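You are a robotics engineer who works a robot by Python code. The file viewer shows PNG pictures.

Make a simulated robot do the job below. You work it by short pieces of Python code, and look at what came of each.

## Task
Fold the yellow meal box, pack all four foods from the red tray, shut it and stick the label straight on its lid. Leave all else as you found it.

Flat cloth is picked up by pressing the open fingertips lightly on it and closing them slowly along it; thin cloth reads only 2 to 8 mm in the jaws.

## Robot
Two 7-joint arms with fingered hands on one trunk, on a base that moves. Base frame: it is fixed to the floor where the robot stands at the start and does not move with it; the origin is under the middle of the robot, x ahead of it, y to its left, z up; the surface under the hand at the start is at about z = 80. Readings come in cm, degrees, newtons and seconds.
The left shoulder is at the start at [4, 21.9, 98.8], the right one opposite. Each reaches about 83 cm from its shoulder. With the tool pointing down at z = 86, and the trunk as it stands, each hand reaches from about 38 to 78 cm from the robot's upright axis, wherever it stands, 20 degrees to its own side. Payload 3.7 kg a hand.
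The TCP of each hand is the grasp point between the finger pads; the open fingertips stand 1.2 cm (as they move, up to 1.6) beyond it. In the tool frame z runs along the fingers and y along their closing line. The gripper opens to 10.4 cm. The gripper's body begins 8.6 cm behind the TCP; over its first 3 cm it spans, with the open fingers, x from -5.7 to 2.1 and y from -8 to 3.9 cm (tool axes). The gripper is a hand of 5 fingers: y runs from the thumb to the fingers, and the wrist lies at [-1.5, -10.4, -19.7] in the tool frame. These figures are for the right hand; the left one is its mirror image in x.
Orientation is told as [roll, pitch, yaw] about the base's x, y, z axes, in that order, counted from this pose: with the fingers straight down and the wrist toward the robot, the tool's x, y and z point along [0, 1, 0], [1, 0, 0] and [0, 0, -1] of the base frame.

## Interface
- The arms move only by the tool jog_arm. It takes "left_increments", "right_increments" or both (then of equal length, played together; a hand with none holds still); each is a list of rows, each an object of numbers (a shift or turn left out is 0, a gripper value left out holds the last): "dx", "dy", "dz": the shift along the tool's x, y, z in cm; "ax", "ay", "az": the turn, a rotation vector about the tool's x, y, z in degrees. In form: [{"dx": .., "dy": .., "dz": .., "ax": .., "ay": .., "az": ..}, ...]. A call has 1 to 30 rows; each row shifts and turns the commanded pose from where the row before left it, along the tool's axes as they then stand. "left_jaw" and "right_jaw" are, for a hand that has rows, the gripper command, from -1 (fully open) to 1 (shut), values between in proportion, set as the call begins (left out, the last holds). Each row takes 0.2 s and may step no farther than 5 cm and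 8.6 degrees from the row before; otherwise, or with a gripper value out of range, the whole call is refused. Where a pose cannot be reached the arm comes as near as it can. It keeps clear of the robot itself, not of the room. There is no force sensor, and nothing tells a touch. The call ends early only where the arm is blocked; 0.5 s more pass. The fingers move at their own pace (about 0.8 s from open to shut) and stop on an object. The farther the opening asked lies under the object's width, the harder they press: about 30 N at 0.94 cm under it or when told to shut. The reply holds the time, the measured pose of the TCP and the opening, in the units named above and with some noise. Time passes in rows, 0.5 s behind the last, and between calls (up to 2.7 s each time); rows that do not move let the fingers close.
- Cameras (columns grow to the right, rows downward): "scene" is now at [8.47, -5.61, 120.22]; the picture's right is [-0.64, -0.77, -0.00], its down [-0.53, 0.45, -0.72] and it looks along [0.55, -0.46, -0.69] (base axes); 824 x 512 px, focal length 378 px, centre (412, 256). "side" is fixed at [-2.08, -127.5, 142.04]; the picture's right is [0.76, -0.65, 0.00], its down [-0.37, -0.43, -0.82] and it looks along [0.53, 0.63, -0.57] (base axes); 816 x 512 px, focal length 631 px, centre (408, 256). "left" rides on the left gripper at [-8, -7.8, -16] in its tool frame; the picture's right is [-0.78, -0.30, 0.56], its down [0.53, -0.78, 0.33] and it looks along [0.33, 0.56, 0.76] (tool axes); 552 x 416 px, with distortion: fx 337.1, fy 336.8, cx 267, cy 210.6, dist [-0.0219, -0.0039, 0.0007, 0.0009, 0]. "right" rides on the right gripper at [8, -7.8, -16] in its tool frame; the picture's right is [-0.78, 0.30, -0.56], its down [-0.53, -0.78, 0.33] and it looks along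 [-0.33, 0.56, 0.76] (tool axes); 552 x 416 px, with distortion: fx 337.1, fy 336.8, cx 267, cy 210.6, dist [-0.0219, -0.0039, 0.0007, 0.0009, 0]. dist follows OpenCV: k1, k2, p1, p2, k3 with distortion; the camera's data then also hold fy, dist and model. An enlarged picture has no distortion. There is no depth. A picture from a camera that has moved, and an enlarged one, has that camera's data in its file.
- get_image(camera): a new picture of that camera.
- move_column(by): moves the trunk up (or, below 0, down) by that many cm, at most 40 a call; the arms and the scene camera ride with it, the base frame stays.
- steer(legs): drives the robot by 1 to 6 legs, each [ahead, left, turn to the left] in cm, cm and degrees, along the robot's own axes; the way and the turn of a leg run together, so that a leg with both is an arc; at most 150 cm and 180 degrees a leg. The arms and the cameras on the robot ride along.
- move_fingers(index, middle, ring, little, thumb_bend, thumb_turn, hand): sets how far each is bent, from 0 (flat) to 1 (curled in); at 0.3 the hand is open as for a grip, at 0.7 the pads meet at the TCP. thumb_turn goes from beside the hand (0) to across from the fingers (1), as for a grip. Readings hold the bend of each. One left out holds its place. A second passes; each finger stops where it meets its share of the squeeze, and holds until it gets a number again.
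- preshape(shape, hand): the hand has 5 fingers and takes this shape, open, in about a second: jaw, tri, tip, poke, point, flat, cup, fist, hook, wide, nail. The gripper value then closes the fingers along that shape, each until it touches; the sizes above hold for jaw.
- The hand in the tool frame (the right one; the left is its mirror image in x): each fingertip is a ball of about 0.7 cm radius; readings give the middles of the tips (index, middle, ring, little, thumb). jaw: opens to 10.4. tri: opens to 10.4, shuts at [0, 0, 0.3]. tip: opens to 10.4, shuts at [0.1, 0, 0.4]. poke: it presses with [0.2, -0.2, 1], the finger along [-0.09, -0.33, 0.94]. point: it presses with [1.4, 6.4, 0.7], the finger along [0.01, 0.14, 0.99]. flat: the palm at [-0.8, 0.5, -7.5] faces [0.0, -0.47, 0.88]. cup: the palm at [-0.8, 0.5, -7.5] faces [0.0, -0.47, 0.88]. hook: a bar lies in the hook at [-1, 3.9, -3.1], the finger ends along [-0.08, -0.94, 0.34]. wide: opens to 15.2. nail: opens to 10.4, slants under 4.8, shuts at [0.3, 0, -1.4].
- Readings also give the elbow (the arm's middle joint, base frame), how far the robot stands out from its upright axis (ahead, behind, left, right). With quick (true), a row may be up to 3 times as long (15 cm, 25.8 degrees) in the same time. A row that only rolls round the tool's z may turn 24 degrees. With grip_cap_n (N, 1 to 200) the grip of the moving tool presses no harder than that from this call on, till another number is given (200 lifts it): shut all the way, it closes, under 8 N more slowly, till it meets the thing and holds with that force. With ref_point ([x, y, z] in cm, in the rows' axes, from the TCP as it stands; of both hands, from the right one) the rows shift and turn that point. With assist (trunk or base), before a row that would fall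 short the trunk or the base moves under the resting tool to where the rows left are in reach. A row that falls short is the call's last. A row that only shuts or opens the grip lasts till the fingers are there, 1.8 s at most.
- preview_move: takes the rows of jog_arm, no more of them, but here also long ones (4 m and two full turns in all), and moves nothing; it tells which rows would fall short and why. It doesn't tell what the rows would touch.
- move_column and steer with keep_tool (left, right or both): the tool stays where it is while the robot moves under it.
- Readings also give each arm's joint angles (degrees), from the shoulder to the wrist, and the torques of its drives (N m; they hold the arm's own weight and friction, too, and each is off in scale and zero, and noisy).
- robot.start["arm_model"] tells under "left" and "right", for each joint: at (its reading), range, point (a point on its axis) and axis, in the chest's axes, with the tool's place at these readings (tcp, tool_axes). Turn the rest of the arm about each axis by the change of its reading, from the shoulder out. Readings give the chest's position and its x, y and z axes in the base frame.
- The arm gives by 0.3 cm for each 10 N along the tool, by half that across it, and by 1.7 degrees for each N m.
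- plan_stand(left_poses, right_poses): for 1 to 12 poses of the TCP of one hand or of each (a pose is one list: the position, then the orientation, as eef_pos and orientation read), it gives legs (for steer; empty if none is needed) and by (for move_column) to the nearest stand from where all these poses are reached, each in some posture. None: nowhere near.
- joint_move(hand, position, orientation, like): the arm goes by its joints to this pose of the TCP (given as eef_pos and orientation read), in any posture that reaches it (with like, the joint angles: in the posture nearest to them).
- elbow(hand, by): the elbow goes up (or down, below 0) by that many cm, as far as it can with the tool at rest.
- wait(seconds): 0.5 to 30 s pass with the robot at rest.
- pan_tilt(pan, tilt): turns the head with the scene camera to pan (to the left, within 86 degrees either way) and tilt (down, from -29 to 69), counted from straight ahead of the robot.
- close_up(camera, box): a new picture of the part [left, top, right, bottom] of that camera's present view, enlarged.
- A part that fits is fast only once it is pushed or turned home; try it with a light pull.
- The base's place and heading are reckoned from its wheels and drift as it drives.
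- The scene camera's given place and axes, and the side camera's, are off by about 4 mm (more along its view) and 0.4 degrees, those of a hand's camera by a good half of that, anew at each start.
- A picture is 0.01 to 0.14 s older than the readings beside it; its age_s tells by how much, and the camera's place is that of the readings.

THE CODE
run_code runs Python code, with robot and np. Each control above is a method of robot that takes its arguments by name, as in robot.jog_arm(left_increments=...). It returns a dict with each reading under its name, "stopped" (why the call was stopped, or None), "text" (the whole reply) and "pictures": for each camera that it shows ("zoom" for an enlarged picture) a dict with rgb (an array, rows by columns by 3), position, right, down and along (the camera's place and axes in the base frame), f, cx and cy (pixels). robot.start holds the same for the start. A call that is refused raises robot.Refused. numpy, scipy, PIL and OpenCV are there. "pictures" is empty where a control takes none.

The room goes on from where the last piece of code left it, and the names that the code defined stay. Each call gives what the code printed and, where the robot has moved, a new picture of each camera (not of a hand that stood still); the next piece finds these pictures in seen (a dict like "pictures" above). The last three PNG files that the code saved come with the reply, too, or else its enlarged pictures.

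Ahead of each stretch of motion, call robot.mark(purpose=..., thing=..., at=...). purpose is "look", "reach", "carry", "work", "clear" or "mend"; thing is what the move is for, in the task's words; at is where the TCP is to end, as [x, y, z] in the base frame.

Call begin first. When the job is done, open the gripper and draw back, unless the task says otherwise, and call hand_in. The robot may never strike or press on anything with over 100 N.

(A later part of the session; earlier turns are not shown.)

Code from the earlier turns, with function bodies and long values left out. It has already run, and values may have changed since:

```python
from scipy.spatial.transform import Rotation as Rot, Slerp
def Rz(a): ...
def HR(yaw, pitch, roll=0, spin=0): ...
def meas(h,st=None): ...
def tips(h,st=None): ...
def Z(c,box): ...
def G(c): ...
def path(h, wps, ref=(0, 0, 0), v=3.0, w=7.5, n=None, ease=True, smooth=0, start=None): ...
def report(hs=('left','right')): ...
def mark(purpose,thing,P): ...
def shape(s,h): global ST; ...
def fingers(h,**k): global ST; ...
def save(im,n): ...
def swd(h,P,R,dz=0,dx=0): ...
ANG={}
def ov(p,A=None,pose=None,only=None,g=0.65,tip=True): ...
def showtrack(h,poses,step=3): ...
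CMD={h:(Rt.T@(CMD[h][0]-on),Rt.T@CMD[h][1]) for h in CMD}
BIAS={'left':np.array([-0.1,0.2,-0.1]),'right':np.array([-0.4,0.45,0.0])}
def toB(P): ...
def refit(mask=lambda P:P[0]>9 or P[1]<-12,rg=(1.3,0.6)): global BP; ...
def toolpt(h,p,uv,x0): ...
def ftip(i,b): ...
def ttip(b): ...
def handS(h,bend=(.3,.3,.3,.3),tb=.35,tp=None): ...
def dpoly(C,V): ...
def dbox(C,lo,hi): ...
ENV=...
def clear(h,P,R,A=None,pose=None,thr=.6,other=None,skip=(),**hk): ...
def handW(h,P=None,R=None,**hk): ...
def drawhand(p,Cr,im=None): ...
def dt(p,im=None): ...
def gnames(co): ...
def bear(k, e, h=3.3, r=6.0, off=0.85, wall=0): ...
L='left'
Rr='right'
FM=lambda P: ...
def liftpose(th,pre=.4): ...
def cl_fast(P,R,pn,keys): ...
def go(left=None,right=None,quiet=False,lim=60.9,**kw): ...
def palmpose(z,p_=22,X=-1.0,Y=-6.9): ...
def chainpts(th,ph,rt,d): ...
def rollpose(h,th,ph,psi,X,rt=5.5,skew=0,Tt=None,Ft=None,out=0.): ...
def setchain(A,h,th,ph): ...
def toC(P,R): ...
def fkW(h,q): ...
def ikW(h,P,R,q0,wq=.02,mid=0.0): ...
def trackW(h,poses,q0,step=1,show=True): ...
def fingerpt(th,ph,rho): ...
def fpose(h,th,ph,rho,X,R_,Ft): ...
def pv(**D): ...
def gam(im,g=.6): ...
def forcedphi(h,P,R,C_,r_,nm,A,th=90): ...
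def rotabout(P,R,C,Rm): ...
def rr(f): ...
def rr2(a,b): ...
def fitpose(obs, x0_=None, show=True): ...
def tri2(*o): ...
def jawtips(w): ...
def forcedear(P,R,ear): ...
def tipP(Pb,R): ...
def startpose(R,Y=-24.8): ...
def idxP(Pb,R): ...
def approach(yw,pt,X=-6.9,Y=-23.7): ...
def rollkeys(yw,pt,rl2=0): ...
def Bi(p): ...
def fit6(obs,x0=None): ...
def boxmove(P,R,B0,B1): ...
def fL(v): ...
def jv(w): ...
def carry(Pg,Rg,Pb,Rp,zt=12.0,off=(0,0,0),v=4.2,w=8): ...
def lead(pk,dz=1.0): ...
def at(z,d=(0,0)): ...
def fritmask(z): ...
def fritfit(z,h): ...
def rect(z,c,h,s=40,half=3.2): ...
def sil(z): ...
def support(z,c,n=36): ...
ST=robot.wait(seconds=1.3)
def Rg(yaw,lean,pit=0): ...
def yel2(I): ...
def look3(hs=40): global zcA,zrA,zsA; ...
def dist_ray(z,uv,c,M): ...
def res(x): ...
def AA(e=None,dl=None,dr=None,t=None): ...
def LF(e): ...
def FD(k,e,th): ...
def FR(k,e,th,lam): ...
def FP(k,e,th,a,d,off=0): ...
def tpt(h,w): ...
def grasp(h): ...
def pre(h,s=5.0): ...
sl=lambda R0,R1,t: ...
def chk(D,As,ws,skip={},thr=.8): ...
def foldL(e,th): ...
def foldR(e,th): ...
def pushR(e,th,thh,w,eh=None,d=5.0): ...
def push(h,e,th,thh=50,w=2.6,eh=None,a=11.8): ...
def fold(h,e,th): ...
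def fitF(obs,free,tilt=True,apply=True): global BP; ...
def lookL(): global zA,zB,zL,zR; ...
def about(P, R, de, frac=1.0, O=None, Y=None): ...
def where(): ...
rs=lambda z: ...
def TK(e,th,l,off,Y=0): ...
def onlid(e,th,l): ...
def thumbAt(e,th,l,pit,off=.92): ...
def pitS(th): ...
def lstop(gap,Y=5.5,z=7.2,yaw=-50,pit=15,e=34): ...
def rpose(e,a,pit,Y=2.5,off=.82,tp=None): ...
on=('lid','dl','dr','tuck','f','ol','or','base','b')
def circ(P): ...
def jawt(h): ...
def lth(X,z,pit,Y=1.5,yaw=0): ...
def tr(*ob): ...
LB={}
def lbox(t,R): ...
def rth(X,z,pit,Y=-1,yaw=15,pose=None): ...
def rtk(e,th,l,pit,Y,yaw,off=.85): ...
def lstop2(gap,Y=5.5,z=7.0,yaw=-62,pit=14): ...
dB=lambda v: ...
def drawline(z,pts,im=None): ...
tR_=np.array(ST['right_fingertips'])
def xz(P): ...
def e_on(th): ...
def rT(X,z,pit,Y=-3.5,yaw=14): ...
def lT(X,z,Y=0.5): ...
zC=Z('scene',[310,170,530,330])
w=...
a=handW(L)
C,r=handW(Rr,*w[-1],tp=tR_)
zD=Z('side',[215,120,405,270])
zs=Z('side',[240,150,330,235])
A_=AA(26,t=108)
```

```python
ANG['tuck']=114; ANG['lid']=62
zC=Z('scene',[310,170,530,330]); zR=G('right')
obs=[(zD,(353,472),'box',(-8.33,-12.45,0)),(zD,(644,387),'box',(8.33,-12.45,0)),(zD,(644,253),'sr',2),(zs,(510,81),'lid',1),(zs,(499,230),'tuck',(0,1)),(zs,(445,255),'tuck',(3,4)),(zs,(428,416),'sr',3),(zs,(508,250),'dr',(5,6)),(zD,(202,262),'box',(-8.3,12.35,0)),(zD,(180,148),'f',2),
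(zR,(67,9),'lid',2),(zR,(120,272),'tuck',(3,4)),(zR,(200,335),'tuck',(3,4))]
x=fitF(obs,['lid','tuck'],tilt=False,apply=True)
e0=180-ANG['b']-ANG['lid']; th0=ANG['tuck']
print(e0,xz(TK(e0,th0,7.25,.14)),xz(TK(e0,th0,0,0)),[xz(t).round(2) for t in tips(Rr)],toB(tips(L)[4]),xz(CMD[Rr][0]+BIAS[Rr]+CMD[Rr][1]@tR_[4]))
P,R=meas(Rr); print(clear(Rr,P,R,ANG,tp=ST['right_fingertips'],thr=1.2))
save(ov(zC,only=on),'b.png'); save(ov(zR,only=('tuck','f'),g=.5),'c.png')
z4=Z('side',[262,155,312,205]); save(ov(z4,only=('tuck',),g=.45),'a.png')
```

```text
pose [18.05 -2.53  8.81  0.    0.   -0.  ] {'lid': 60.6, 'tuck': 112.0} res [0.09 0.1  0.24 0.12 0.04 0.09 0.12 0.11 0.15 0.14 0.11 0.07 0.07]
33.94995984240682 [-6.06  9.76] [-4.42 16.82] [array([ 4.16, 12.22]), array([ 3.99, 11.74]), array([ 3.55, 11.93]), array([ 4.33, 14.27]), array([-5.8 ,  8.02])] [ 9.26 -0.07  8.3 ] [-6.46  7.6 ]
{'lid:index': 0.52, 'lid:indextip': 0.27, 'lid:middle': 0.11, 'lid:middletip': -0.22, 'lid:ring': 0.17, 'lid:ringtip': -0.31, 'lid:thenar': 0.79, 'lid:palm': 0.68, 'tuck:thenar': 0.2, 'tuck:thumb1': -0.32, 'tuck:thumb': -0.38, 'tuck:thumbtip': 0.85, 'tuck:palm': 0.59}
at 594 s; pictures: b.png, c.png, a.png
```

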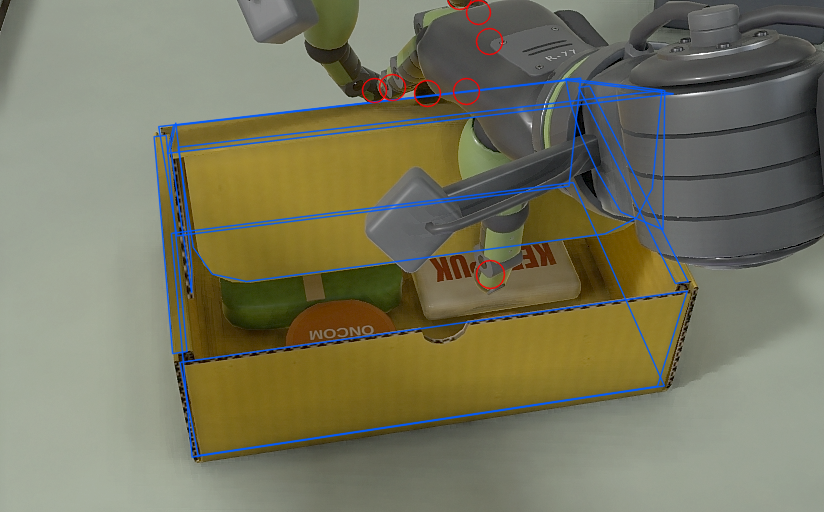

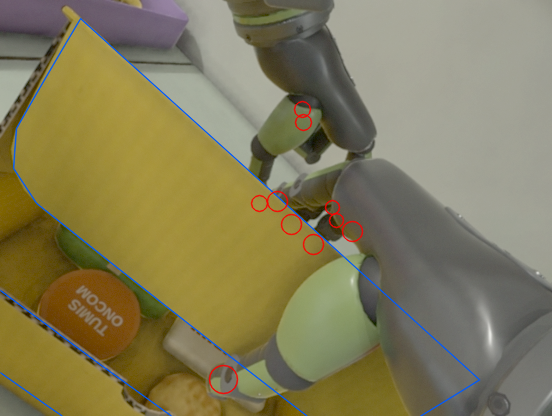

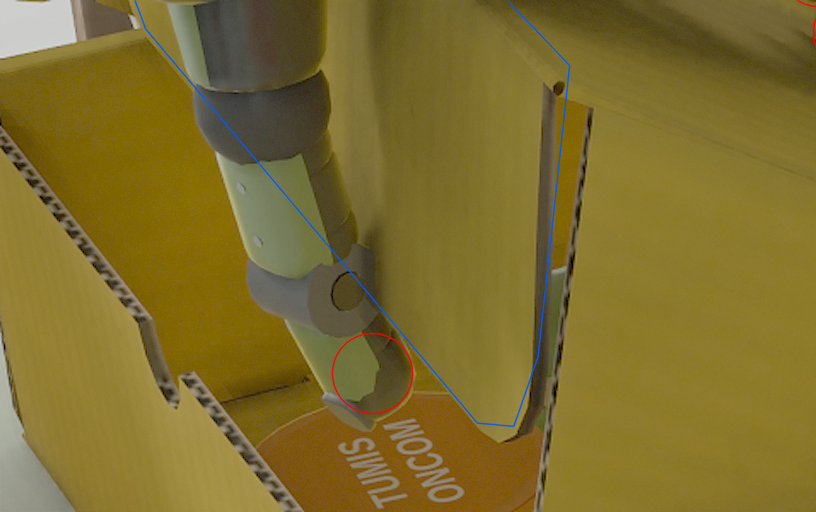

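```python
P0,R0c=CMD[Rr]
w=[(P0+dB([-.15,0,-.4]),R0c),(P0+dB([-.35,0,-.9]),R0c),(P0+dB([-.55,0,-1.35]),R0c)]
mark('work','lid of the yellow meal box',w[-1][0])
go(right=w); report([L])
print(xz(tips(L)[4]).round(2),[xz(t).round(2) for t in tips(Rr)],ST['right_bend'])
zD=Z('side',[215,120,405,270]); zs=Z('side',[240,150,330,235]); A_=AA(23,t=108)
save(ov(zD,A_,only=on),'b.png'); save(ov(zs,A_,only=('tuck','f','lid'),g=.5),'a.png')
```

```text
right tcp [16.86 -4.58  9.2 ] err [0.01 0.15 0.81] [ 0.2 -1.7  0.2] w 9.61 q [105.6, 32.7, -116.8, 112.3, 28.5, -47.4, 91.2] elb [ -8. -38.  34.]
    tips [[21.6, -1.93, 10.98], [21.52, -3.88, 10.49], [21.41, -5.72, 10.65], [22.6, -6.89, 13.13], [12.25, -6.39, 6.9]] tq [14.93, 0.4, 2.29, -0.2, 0.31, -0.48, 0.12]
left tcp [28.36 -2.52  9.28] err [0.06 0.24 0.12] [0.4 0.  0.2] w 6.06 q [94.6, 18.8, -104.7, 62.6, 115.4, -26.5, -18.9] elb [-3. 30. 30.]
    tips [[31.19, -7.25, 10.62], [32.61, -6.26, 10.67], [28.87, 0.98, 15.34], [29.64, 1.84, 15.83], [27.21, -1.11, 8.53]] tq [14.32, -0.56, 5.05, 0.51, 0.3, 0.3, 0.26]
[9.27 8.53] [array([ 3.59, 10.98]), array([ 3.22, 10.49]), array([ 2.83, 10.65]), array([ 3.82, 13.13]), array([-6.33,  6.9 ])] [0.32, 0.38, 0.44, 0.31, 0.38, 0.98]
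at 595 s; pictures: scene, right, side, b.png, a.png
```

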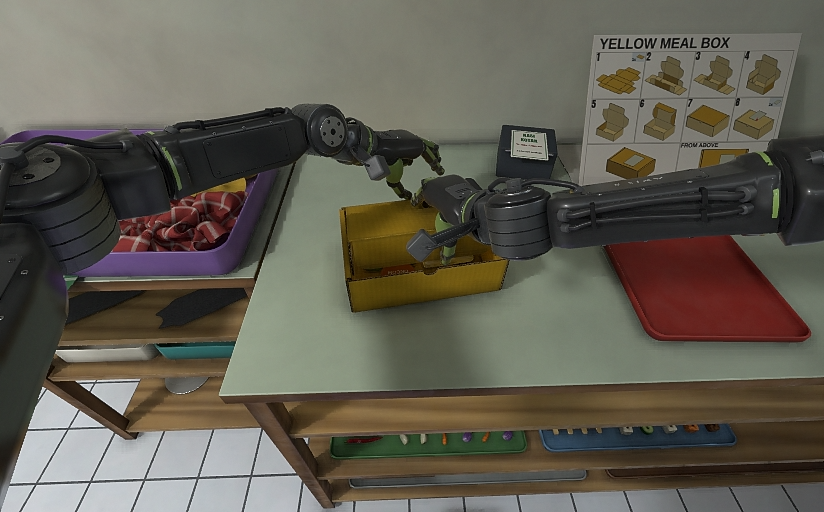

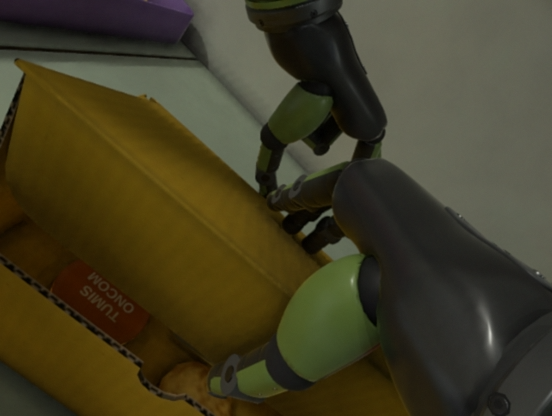

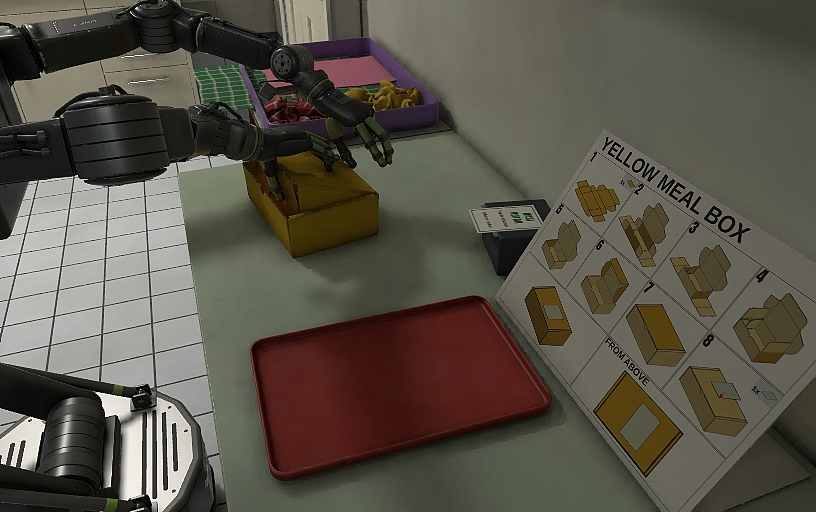

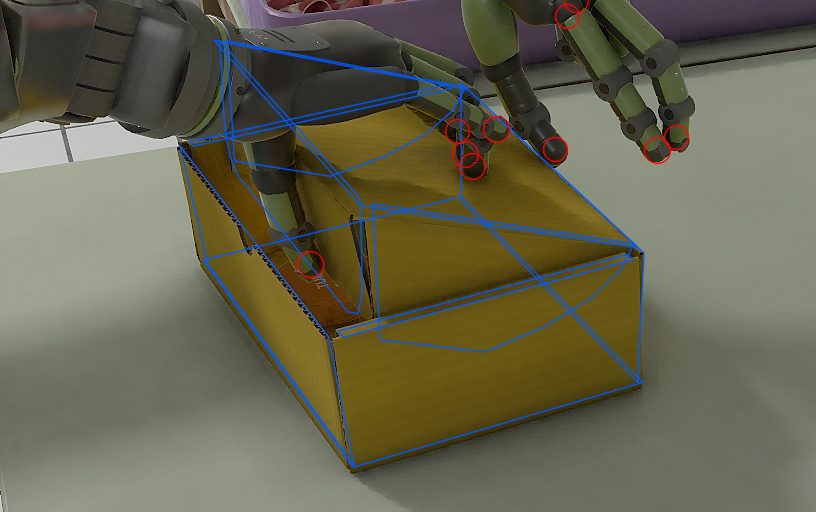

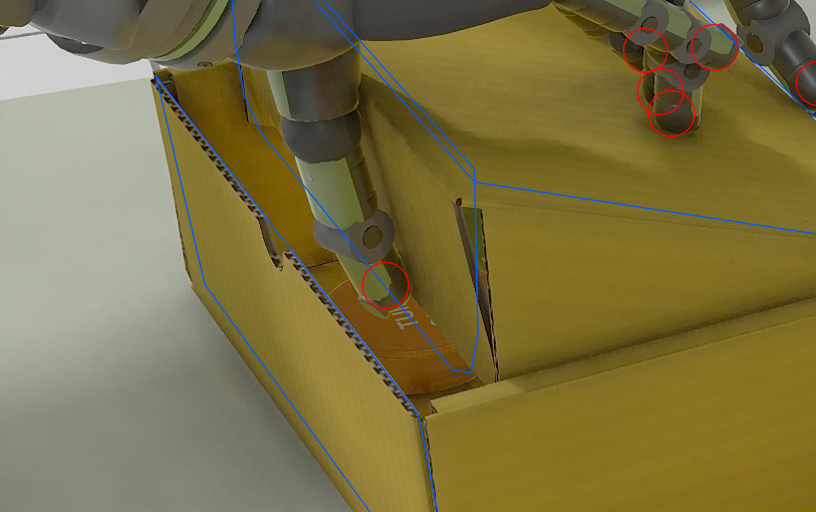

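```python
P0,R0c=CMD[Rr]; Yb=dB([0,1,0]); Pm,Rm_=meas(Rr); piv=P0+R0c@np.array(ST['right_fingertips'])[:3].mean(0)
w=[]
for a,dx,dz in [(3.5,-.25,.03),(8.5,-.7,.12),(13.5,-1.4,.25),(17.5,-2.3,.35),(19,-2.9,.4)]:
    Q=Rot.from_rotvec(np.radians(a)*Yb).as_matrix(); w.append((piv+Q@(P0-piv)+dB([dx,0,dz]),Q@R0c))
    off=Pm-P0; print(xz(w[-1][0]+off+w[-1][1]@np.array(ST['right_fingertips'])[4]).round(2),end=' ')
a=handW(L); C,r=handW(Rr,*w[-1],tp=ST['right_fingertips']); print((np.linalg.norm(C[:,None]-a[0][None],axis=2)-r[:,None]-a[1][None]).min())
s_=pv(right=w); print(s_); assert 'every row' in s_
mark('work','lid of the yellow meal box',w[-1][0])
go(right=w); report([L])
print(xz(tips(L)[4]).round(2),[xz(t).round(2) for t in tips(Rr)],ST['right_bend'])
zD=Z('side',[215,120,405,270]); zR=G('right'); A_=AA(13,t=90)
save(ov(zD,A_,only=on),'b.png'); save(ov(zR,A_,only=('tuck','f','lid'),g=.5),'a.png')
```

```text
[-6.84  7.66] [-7.51  8.62] [-8.35  9.64] [-9.31 10.45] [-9.92 10.77] 4.49945222080322
5 every row is in reach
right tcp [14.02 -5.22 11.13] err [ 0.22 -0.02  0.72] [ 0.4 -2.1  0.1] w 9.61 q [118.1, 28.8, -121.5, 106.7, 70.1, -41.6, 70.3] elb [ -9. -36.  40.]
    tips [[19.06, -2.53, 11.2], [19.35, -4.53, 10.92], [19.08, -6.37, 11.1], [20.71, -7.4, 13.16], [8.83, -7.0, 10.52]] tq [15.47, -2.7, 2.72, 0.3, 0.78, -0.26, 0.06]
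left tcp [28.24 -2.49  8.94] err [-0.06  0.28 -0.22] [0.2 0.2 0.1] w 6.28 q [94.3, 18.8, -105.0, 62.9, 115.3, -26.1, -18.7] elb [-2. 30. 30.]
    tips [[31.06, -7.22, 10.28], [32.49, -6.24, 10.32], [28.78, 1.02, 14.99], [29.55, 1.88, 15.48], [26.71, -1.12, 7.94]] tq [16.95, 0.22, 6.41, -0.76, 0.18, 0.98, 0.18]
[8.77 7.94] [array([ 0.99, 11.2 ]), array([ 0.98, 10.92]), array([ 0.43, 11.1 ]), array([ 1.88, 13.16]), array([-9.8 , 10.52])] [0.32, 0.35, 0.42, 0.31, 0.38, 0.97]
at 597 s; pictures: scene, right, side, b.png, a.png
```

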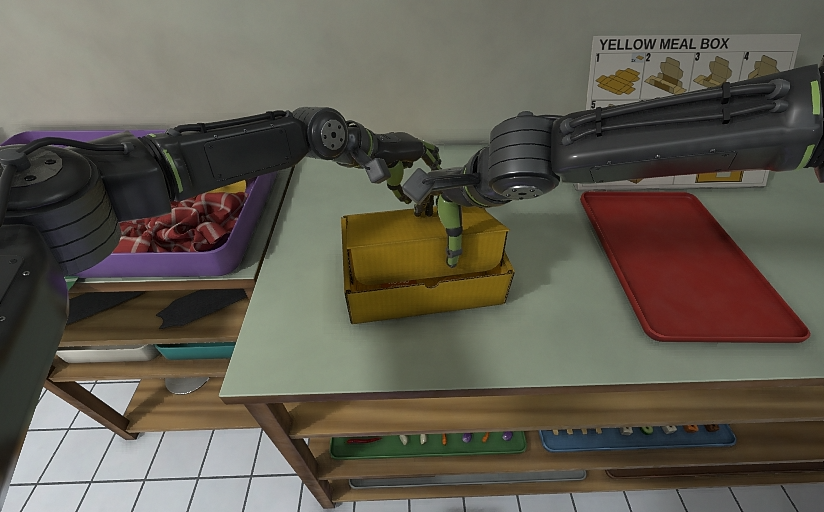

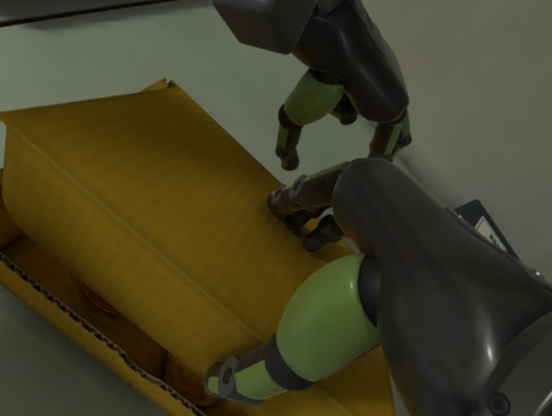

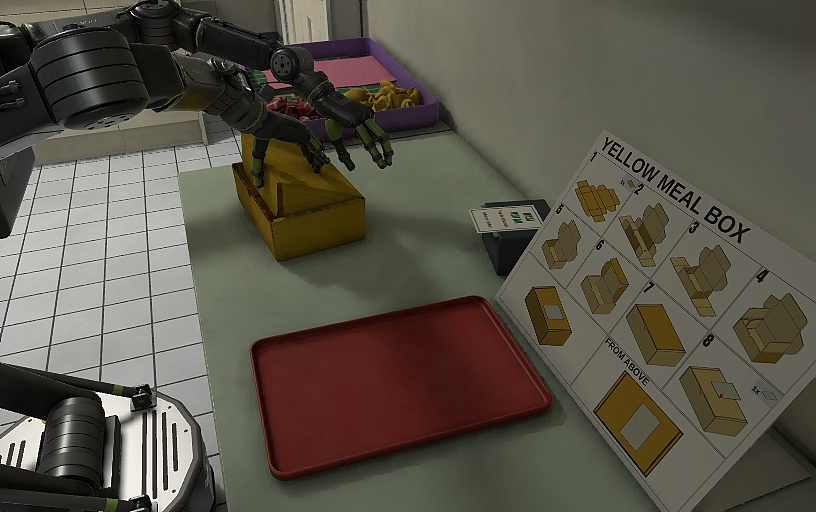

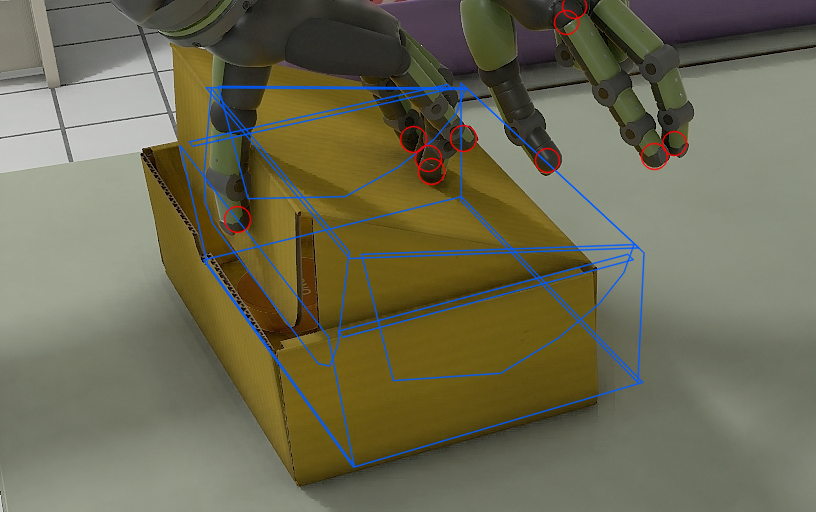

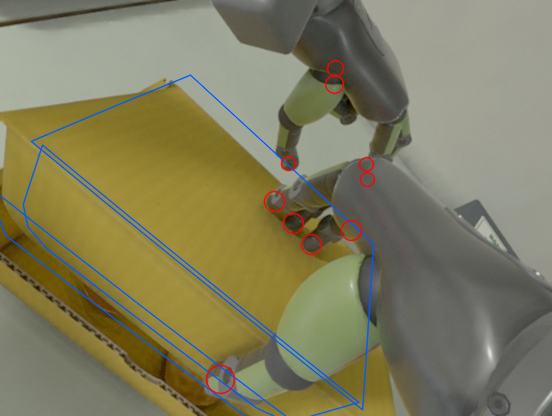

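```python
mark('clear','tuck of the lid',meas(Rr)[0])
fingers(Rr,thumb_bend=.12); report([Rr])
zD=Z('side',[205,120,395,280]); zR=G('right'); zC=Z('scene',[310,180,530,340])
save(gam(zD['rgb']),'b.png'); save(gam(zC['rgb']),'a.png')
```

```text
right [0.33, 0.35, 0.41, 0.32, 0.01, 0.97] [[0.61, 5.54, 0.2], [-1.24, 5.28, 0.39], [-2.92, 4.37, 0.13], [-4.29, 5.62, -1.92], [-0.09, -7.64, -0.61]]
right tcp [13.98 -5.16 11.05] err [0.18 0.04 0.64] [ 0.3 -1.  -0. ] w 11.72 q [118.1, 28.7, -121.5, 106.3, 71.8, -41.7, 69.1] elb [ -9. -36.  40.]
    tips [[18.95, -2.63, 11.18], [19.37, -4.43, 10.85], [19.11, -6.34, 10.95], [20.71, -7.35, 12.96], [6.86, -7.98, 11.25]] tq [16.48, -2.54, 3.23, -0.58, 0.13, 0.06, 0.01]
at 598 s; pictures: scene, right, side, b.png, a.png
```

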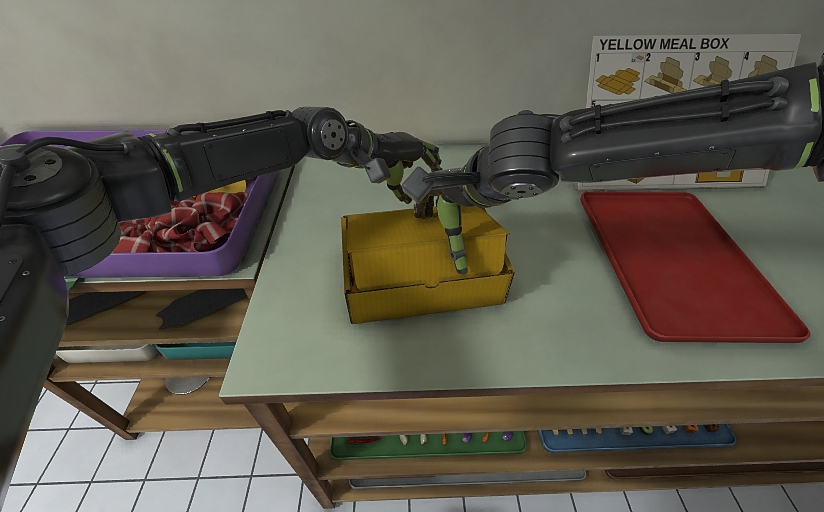

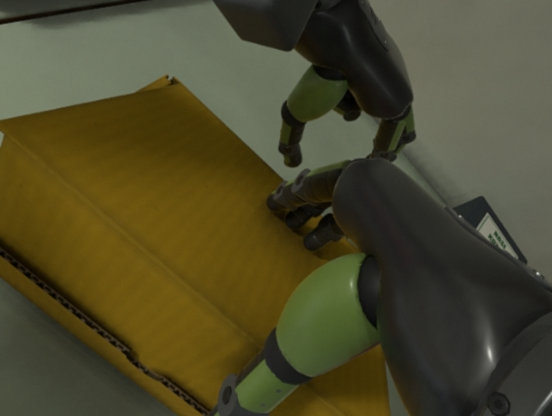

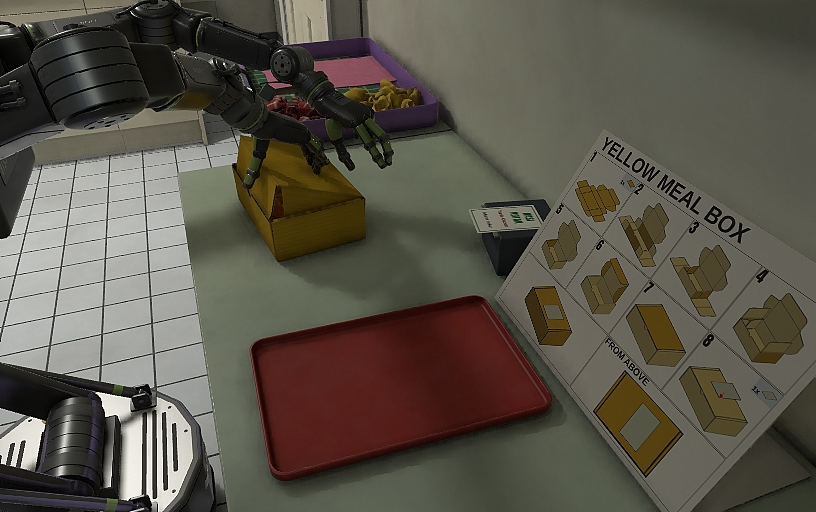

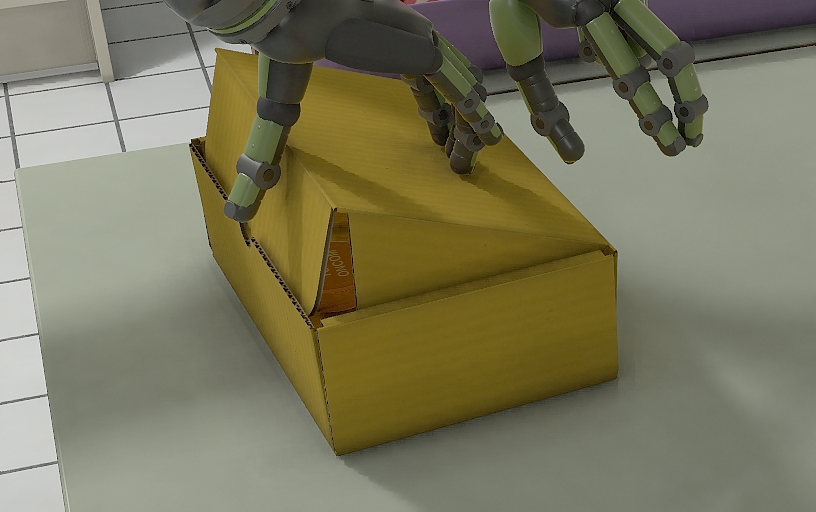

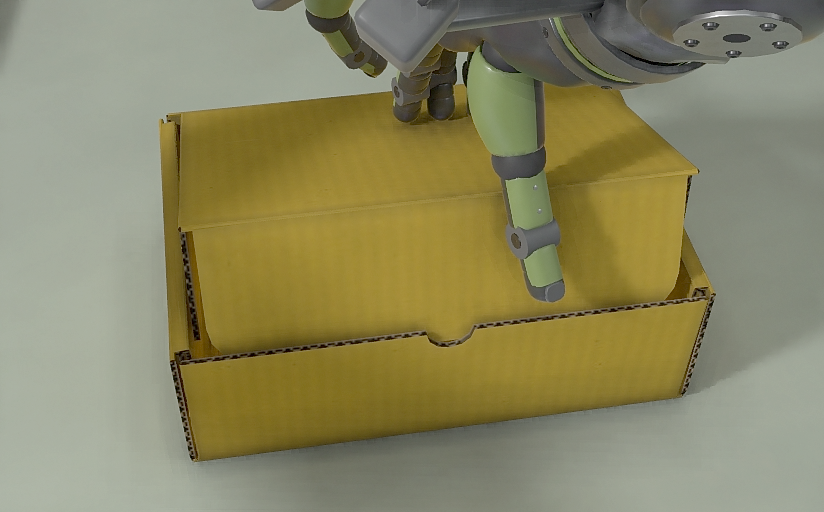

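```python
ANG['tuck']=92; ANG['lid']=73; BP=np.array([15.2,-3,8.5])
obs=[(zD,(336,456),'box',(-8.33,-12.45,0)),(zD,(618,377),'box',(8.33,-12.45,0)),(zD,(617,252),'sr',2),(zD,(337,210),'lid',1),(zD,(217,48),'lid',2),(zD,(317,331),'sr',3),(zD,(323,280),'tuck',(0,1)),
(zC,(192,460),'box',(-8.3,12.35,0)),(zC,(685,396),'box',(-8.3,-12.35,0)),(zC,(698,171),'lid',1),(zC,(179,231),'lid',2),(zC,(161,121),'sl',2)]
x=fitF(obs,['lid','tuck'],tilt=False,apply=True)
e0=180-ANG['b']-ANG['lid']; O,u,Yb,m=LF(e0); print(e0,((tips(Rr)-O)@np.c_[u,Yb,m]).round(2),toB(tips(Rr)[4]))
P0,R0c=CMD[Rr]; f0=tips(Rr)[:3].mean(0); a0=(f0-O)@u; of=-(f0-O)@m
w=[]
for e in (e0-3,e0-8,e0-13,4,0.5,-1.5):
    O,u,Yb,m=LF(e); d=O+a0*u-of*m-f0; d-=Yb*(d@Yb); w.append((P0+d,R0c))
w+= [(w[-1][0]+[0,0,-.2],R0c)]
print([(q[0]-P0).round(2) for q in w])
print(toB(tips(Rr)[4]+w[-1][0]-P0))
```

```text
pose [15.5  -3.    7.59  0.   -0.   -0.  ] {'lid': 72.6, 'tuck': 92.3} res [0.1  0.13 0.26 0.17 0.12 0.16 0.   0.27 0.19 0.09 0.06 0.09]
21.941001843660572 [[ 6.18 -0.09 -1.03]
 [ 5.89 -1.93 -0.79]
 [ 6.4  -3.78 -0.69]
 [ 5.8  -5.   -3.1 ]
 [17.98 -3.8   3.65]] [-9.23 -3.8  11.25]
[array([-0.15, -0.02, -0.29]), array([-0.37, -0.05, -0.78]), array([-0.55, -0.07, -1.29]), array([-0.68, -0.09, -1.81]), array([-0.74, -0.1 , -2.19]), array([-0.77, -0.1 , -2.4 ]), array([-0.77, -0.1 , -2.6 ])]
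[-10.    -3.8    8.65]
at 598 s; pictures: none, as the robot has not moved
```

```python
mark('work','lid of the yellow meal box',w[-1][0])
go(right=w)
print([xz(t).round(2) for t in tips(Rr)],ST['right_bend'])
zD=Z('side',[205,130,395,280]); zC=Z('scene',[310,180,530,340]); A_=AA(0,t=83)
save(ov(zD,A_,only=on),'b.png'); save(gam(zC['rgb']),'a.png')
```

```text
right tcp [13.22 -5.32  8.72] err [ 0.19 -0.01  0.91] [ 0.5 -1.7 -0.2] w 11.7 q [115.1, 29.2, -121.8, 108.5, 64.2, -42.0, 74.8] elb [ -9. -36.  39.]
    tips [[18.2, -2.81, 8.92], [18.73, -4.51, 8.8], [18.25, -6.46, 8.73], [19.92, -7.54, 10.7], [6.08, -8.12, 8.83]] tq [10.74, -2.85, 1.73, 1.22, 0.69, 0.03, 0.0]
[array([2.7 , 8.92]), array([3. , 8.8]), array([2.27, 8.73]), array([ 3.78, 10.7 ]), array([-10.01,   8.83])] [0.33, 0.33, 0.42, 0.32, 0.04, 0.97]
at 599 s; pictures: scene, right, side, b.png, a.png
```

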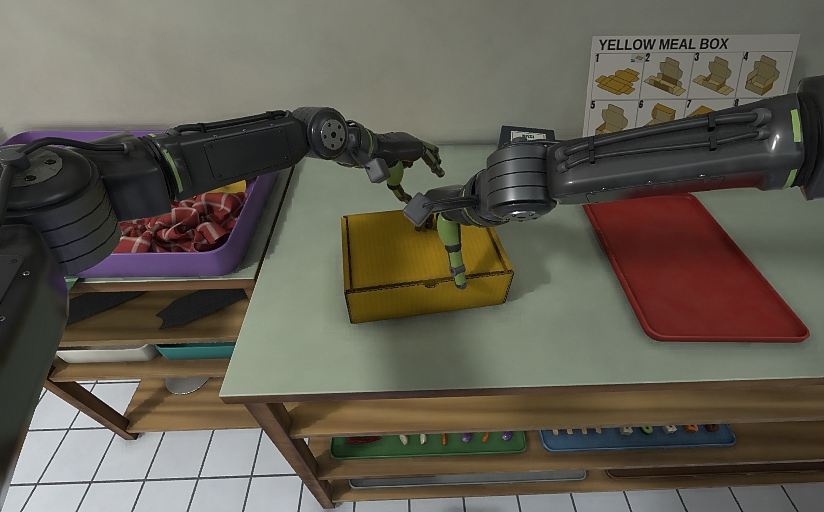

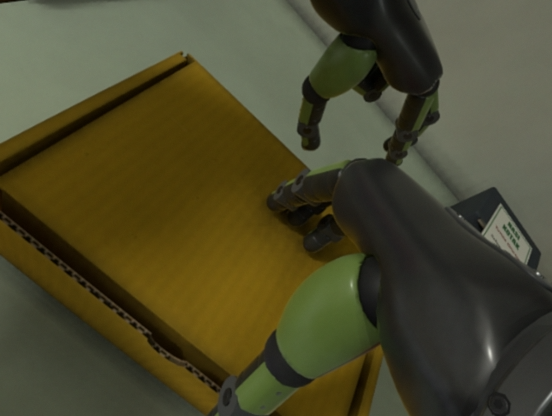

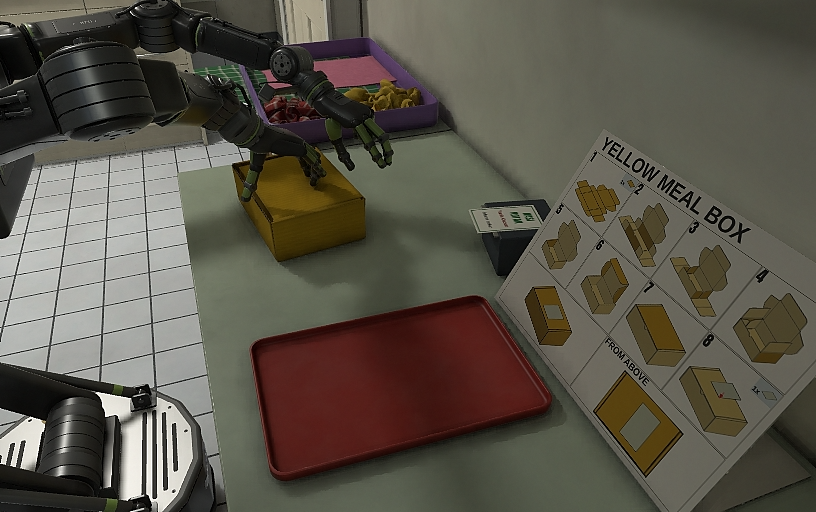

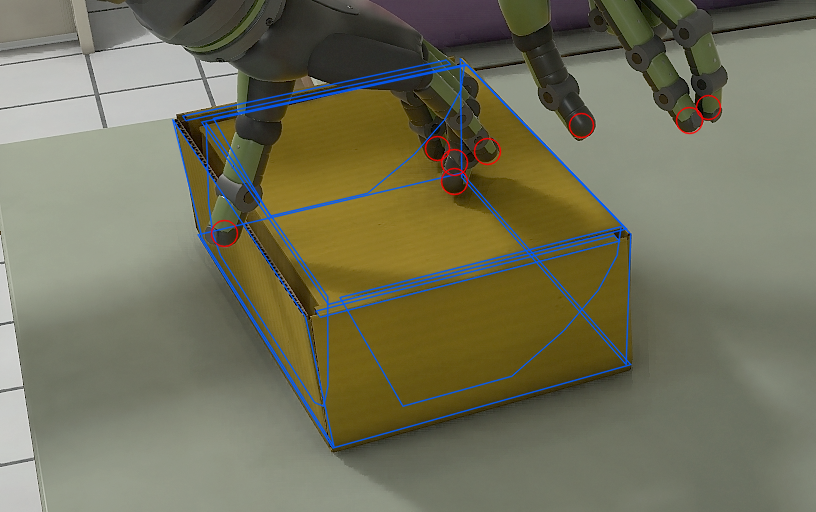

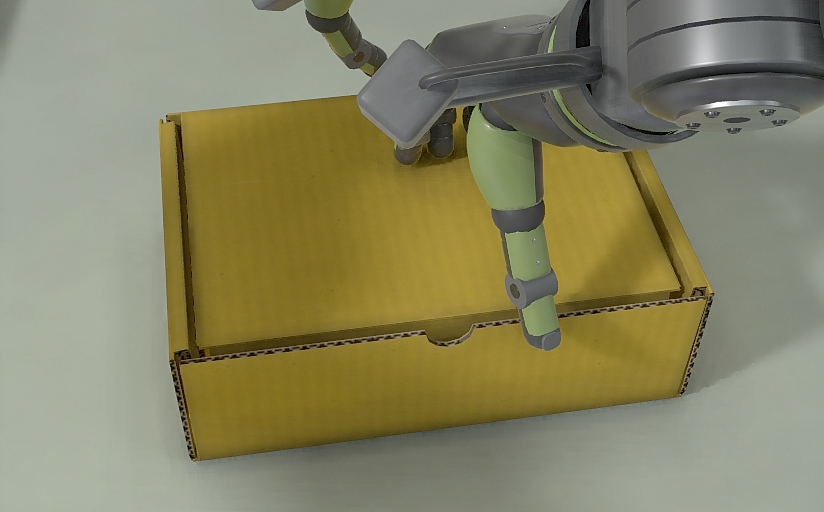

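```python
def lidfit(z1,z2,pts):
    pass
ANG['lid']=94.5; ANG['tuck']=83
print('pressed',toB(tr((zC,(679,290)),(zD,(327,305)))[0]).round(2))
P0,R0c=CMD[Rr]
w=[(P0+[0,0,.9],R0c),(P0+[.1,-.4,2.6],R0c),(P0+[.5,-1.6,4.8],R0c),(P0+[1,-3.2,6.2],R0c)]
mark('clear','lid of the yellow meal box',w[-1][0])
go(right=w)
zD=Z('side',[205,130,395,280]); zC=Z('scene',[310,180,530,340]); zs=Z('side',[255,195,305,240]); zL=G('left')
save(ov(zD,only=on),'b.png'); save(ov(zC,only=on),'a.png'); save(ov(zs,only=('lid','or','f'),g=.45),'c.png')
```

```text
pressed [ -7.33 -11.15   7.57]
right tcp [13.83 -8.24 14.27] err [-0.2   0.27  0.26] [ 0.2 -0.3 -0. ] w 11.43 q [122.1, 34.2, -120.6, 106.7, 81.1, -43.2, 58.7] elb [-12. -39.  41.]
    tips [[18.79, -5.71, 14.34], [19.12, -7.35, 13.93], [18.86, -9.36, 14.16], [20.58, -10.42, 16.09], [6.96, -10.98, 14.36]] tq [20.41, -2.69, 5.31, -2.02, -0.75, 0.48, 0.03]
at 601 s; pictures: scene, right, side, b.png, a.png, c.png
```

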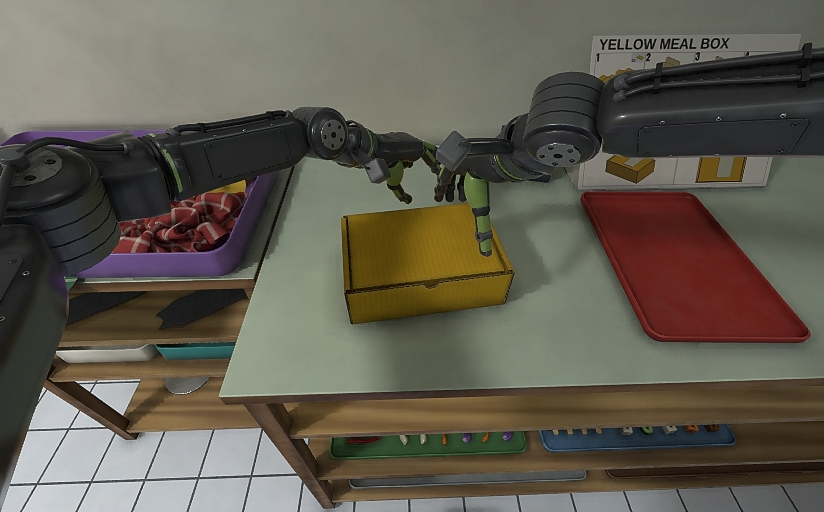

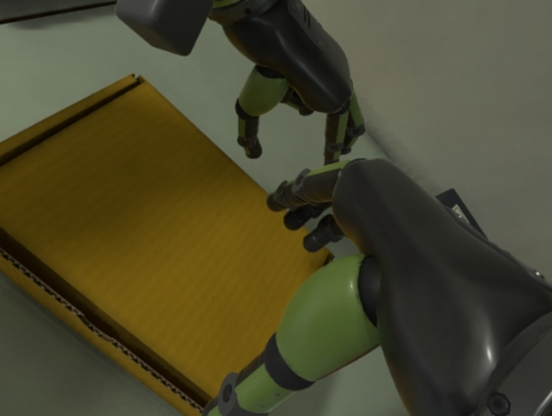

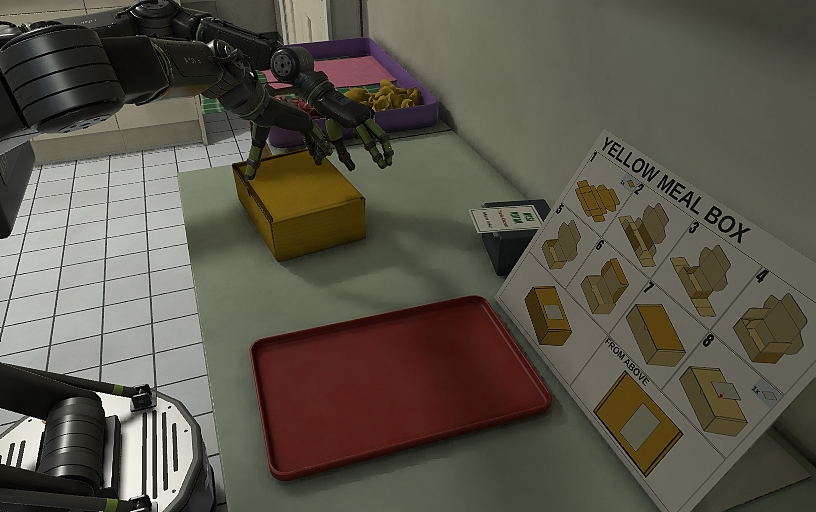

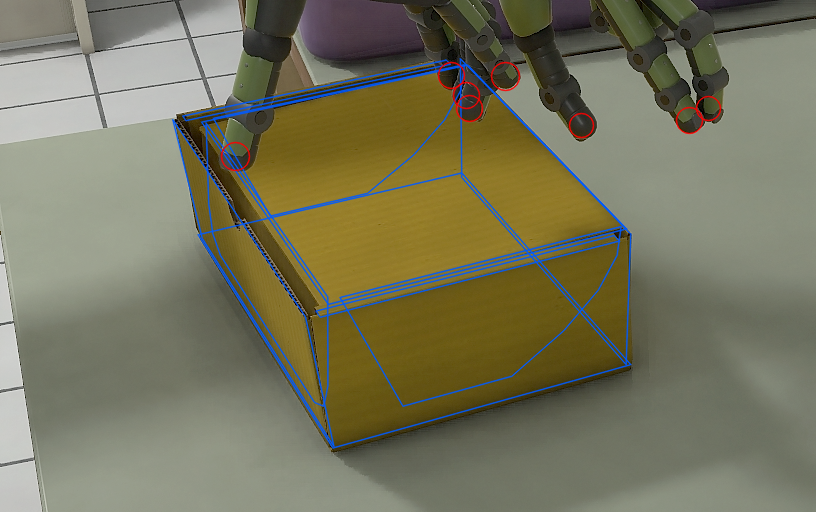

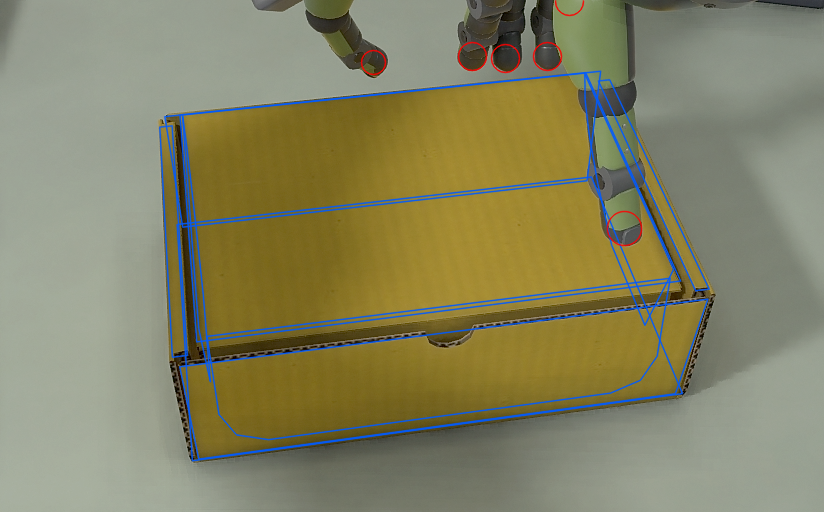

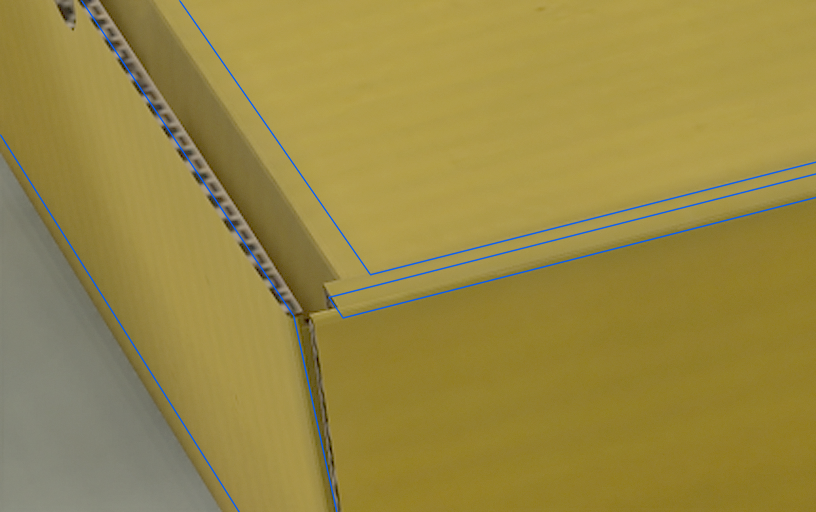

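```python
ANG['lid']=95.5
Lyaw=-13.2; Ln=0.5*(LB['nl'][0]+LB['nr'][0]); Lu=Rz(Lyaw)@np.array([1.,0,0]); print(Ln)
def RL(yaw,p,d): return HR(yaw,p)@Rot.from_rotvec([0,np.radians(d),0]).as_matrix()
ENV0=dict(ENV); ENV.pop('disp',None)
DP=np.array([43.5,-27.4,0])
def dispclear(h,P,R,tp):
    C,r,nm=handS(h,tp=tp); C=(P+C@R.T-DP)@Rz(Lyaw); d=dbox(C,(0,-5.9,0),(11,5.9,7.5))-r; d2=dbox(C,(-.85,-5,7.25),(0,5,7.5))-r
    return nm[d.argmin()],round(d.min(),2),nm[d2.argmin()],round(d2.min(),2)
print((LB['barl'][0]-DP)@Rz(Lyaw),(LB['dl'][0]-DP)@Rz(Lyaw),(Ln-DP)@Rz(Lyaw))
for p,d in [(60,0),(60,12),(60,18),(64,18),(56,12)]:
    R=RL(Lyaw,p,d); P=Ln+1.2*Lu+[0,0,.3]
    print(p,d,'head',round(np.degrees(np.arctan2(R[1,2],R[0,2])),1),'swd',round(swd(Rr,P,R),1),clear(Rr,P,R,ANG,tp=tpt(Rr,3),thr=3),dispclear(Rr,P,R,tpt(Rr,.1)))
```

```text
[ 40.33 -26.64   7.46]
[-0.83  5.03  7.45] [0.05 5.78 7.38] [-3.26  0.01  7.46]
60 0 head -13.2 swd 57.3 {'b:cam': -0.9, 'br:cam': -0.92, 'lid:cam': -0.66, 'dr:cam': -0.67, 'sr:cam': -1.25, 'or:cam': -1.12, 'ir:cam': -1.16} ('indextip', np.float64(0.84), 'indextip', np.float64(0.18))
60 12 head 0.6 swd 57.5 {'b:cam': 2.67, 'br:cam': 1.67, 'lid:cam': 2.26, 'dr:cam': 2.33, 'sr:cam': 1.29, 'or:cam': 1.24, 'ir:cam': 1.61} ('middletip', np.float64(0.66), 'middletip', np.float64(0.02))
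60 18 head 7.4 swd 57.9 {'sr:cam': 2.92, 'or:cam': 2.85} ('middletip', np.float64(0.58), 'middletip', np.float64(-0.05))
64 18 head 6.7 swd 58.5 {'br:cam': 2.83, 'sr:cam': 2.5, 'or:cam': 2.38, 'ir:cam': 2.86, 'table:wrist': 1.82} ('middletip', np.float64(0.63), 'middletip', np.float64(0.02))
56 12 head 1.2 swd 57.0 {'br:cam': 2.6, 'sr:cam': 2.21, 'or:cam': 2.22, 'ir:cam': 2.48} ('middletip', np.float64(0.61), 'middletip', np.float64(-0.04))
at 601 s; pictures: none, as the robot has not moved
```

```python
RP=RL(Lyaw,60,14); PP_=Ln+1.1*Lu+[0,0,.35]; BIAS[Rr]=np.array([-.2,0,0.])
R0c=CMD[Rr][1]
w=[(np.array([20,-18,16.5]),sl(R0c,RP,.3)),(np.array([29,-25,13.5]),sl(R0c,RP,.72)),(PP_-5.5*Lu+[0,-.3,1.6],RP),(PP_-3.2*Lu-BIAS[Rr],RP)]
pr=path(Rr,w,v=3,w=7,smooth=1)
a=handW(L)
for i,q in enumerate(pr):
    C,r=handW(Rr,*q,tp=tpt(Rr,8 if i<4 else 3.2)); print(i,clear(Rr,q[0],q[1],ANG,tp=tpt(Rr,8 if i<4 else 3.2),thr=2),round((np.linalg.norm(C[:,None]-a[0][None],axis=2)-r[:,None]-a[1][None]).min(),1),end='; ')
s_=pv(right=pr+[(PP_-BIAS[Rr],RP),(PP_+2*Lu+[0,0,4],RP),(PP_+2.2*Lu+[0,0,8],RP)]); print(s_); showtrack(Rr,pr+[(PP_,RP)],3)
```

```text
0 {} 7.8; 1 {} 8.0; 2 {} 8.6; 3 {} 9.8; 4 {} 12.2; 5 {} 13.0; 6 {} 13.9; 7 {} 14.9; 8 {} 15.8; 9 {} 16.5; 10 {} 14.9; 11 {'sr:cam': 1.31, 'or:cam': 1.34, 'ir:cam': 1.55} 13.3; 12 {'br:cam': 1.49, 'lid:cam': 1.85, 'dr:cam': 1.9, 'sr:cam': 0.87, 'or:cam': 0.85, 'ir:cam': 1.17} 12.4; 16 every row is in reach
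0 [ 122.   36. -122.  106.   79.  -42.   58.] elb [-12. -39.  41.] wr [  5. -17.  33.] e 0.0 swd 39.9
3 [ 121.   47. -123.  108.   57.  -37.   68.] elb [-15. -44.  39.] wr [  5. -23.  32.] e 0.0 swd 39.3
6 [ 103.   53. -113.  103.   17.  -36.   92.] elb [-15. -46.  32.] wr [  6. -27.  25.] e 0.0 swd 41.2
9 [ 79.  47. -97.  87. -26. -39. 119.] elb [-13. -44.  23.] wr [ 10. -28.  15.] e 0.0 swd 47.2
12 [ 69.  34. -91.  61. -50. -39. 141.] elb [ -9. -38.  18.] wr [ 16. -27.   8.] e 0.0 swd 54.7
13 [ 70.  28. -91.  48. -57. -34. 150.] elb [ -8. -35.  18.] wr [ 19. -28.   8.] e 0.0 swd 57.5
at 601 s; pictures: scene, side
```

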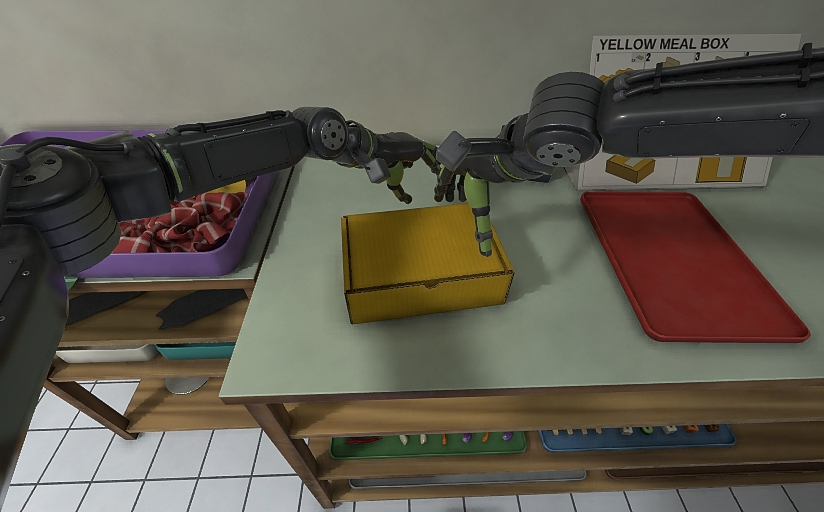

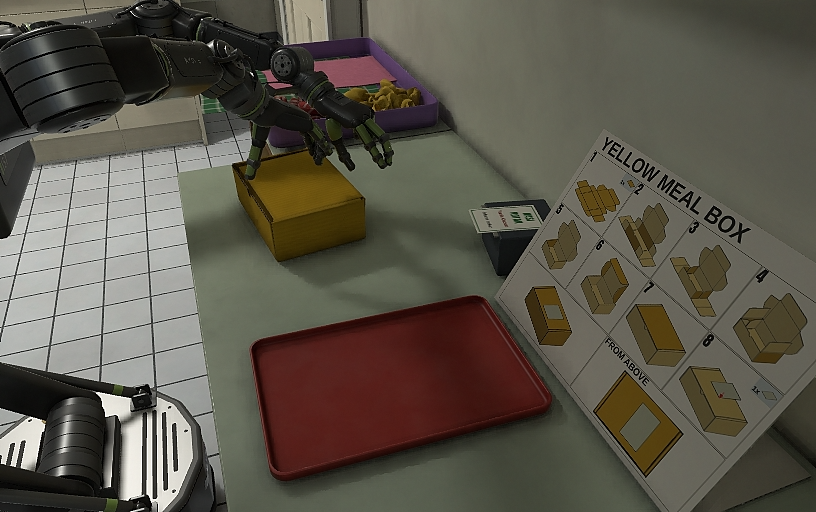

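```python
RP=RL(Lyaw,60,19); PP_=Ln+1.05*Lu+[0,0,.35]; hd=np.array([1,.05,0.])
w=[(np.array([20,-18,16.5]),sl(R0c,RP,.3)),(np.array([29,-25.5,13.5]),sl(R0c,RP,.72)),(PP_-5.5*hd+[0,0,1.6],RP),(PP_-3.2*hd-BIAS[Rr],RP)]
pr=path(Rr,w,v=3,w=7,smooth=1)
print([clear(Rr,q[0],q[1],ANG,tp=tpt(Rr,3.2),thr=2.5) for q in pr[-4:]],dispclear(Rr,PP_,RP,tpt(Rr,.1)))
s_=pv(right=pr+[(PP_-BIAS[Rr],RP),(PP_+2*Lu+[0,0,4],RP),(PP_+2.2*Lu+[0,0,8],RP)]); print(s_); assert 'every row' in s_
mark('reach','label',pr[-1][0])
shape('tri',Rr)
go(right=pr,right_jaw=jv(3.2),grip_cap_n=12)
print(ST['right_bend'],ST['right_fingertips'])
zR=G('right'); lD=Z('side',[420,175,560,275])
Lq=np.array([LB[k][0] for k in ('nl','nr','fr','fl','nl')])
save(dt(zR,im=drawline(zR,[Lq])),'a.png'); save(dt(lD,im=drawline(lD,[Lq])),'b.png')
```

```text
[{}, {}, {}, {}] ('middletip', np.float64(0.72), 'middletip', np.float64(0.06))
16 every row is in reach
right [0.31, 0.3, 0.93, 0.92, 0.3, 0.97] [[0.84, 5.81, 0.32], [-0.92, 5.89, 0.39], [-2.52, -0.7, -5.21], [-3.72, -0.8, -5.49], [-0.06, -5.94, 0.26]]
right tcp [ 38.43 -27.07   8.15] err [ 0.08 -0.03  0.34] [ 0.3 -0.1  0.2] w 3.09 q [62.3, 35.0, -76.1, 59.5, -65.0, -29.7, 147.4] elb [-11. -39.  16.]
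    tips [[39.88, -26.44, 10.02], [39.93, -28.2, 9.83], [33.46, -30.16, 9.69], [32.88, -31.5, 9.73], [37.58, -26.76, 5.9]] tq [25.42, 1.71, 4.9, 2.39, -0.54, -0.8, -0.06]
[0.58, 0.58, 0.95, 0.96, 0.58, 1.0] [[0.84, 2.25, 0.47], [-0.92, 2.32, 0.36], [-2.47, -0.72, -5.48], [-3.75, -0.81, -6.19], [-0.02, -2.4, 0.36]]
at 606 s; pictures: scene, right, side, a.png, b.png
```

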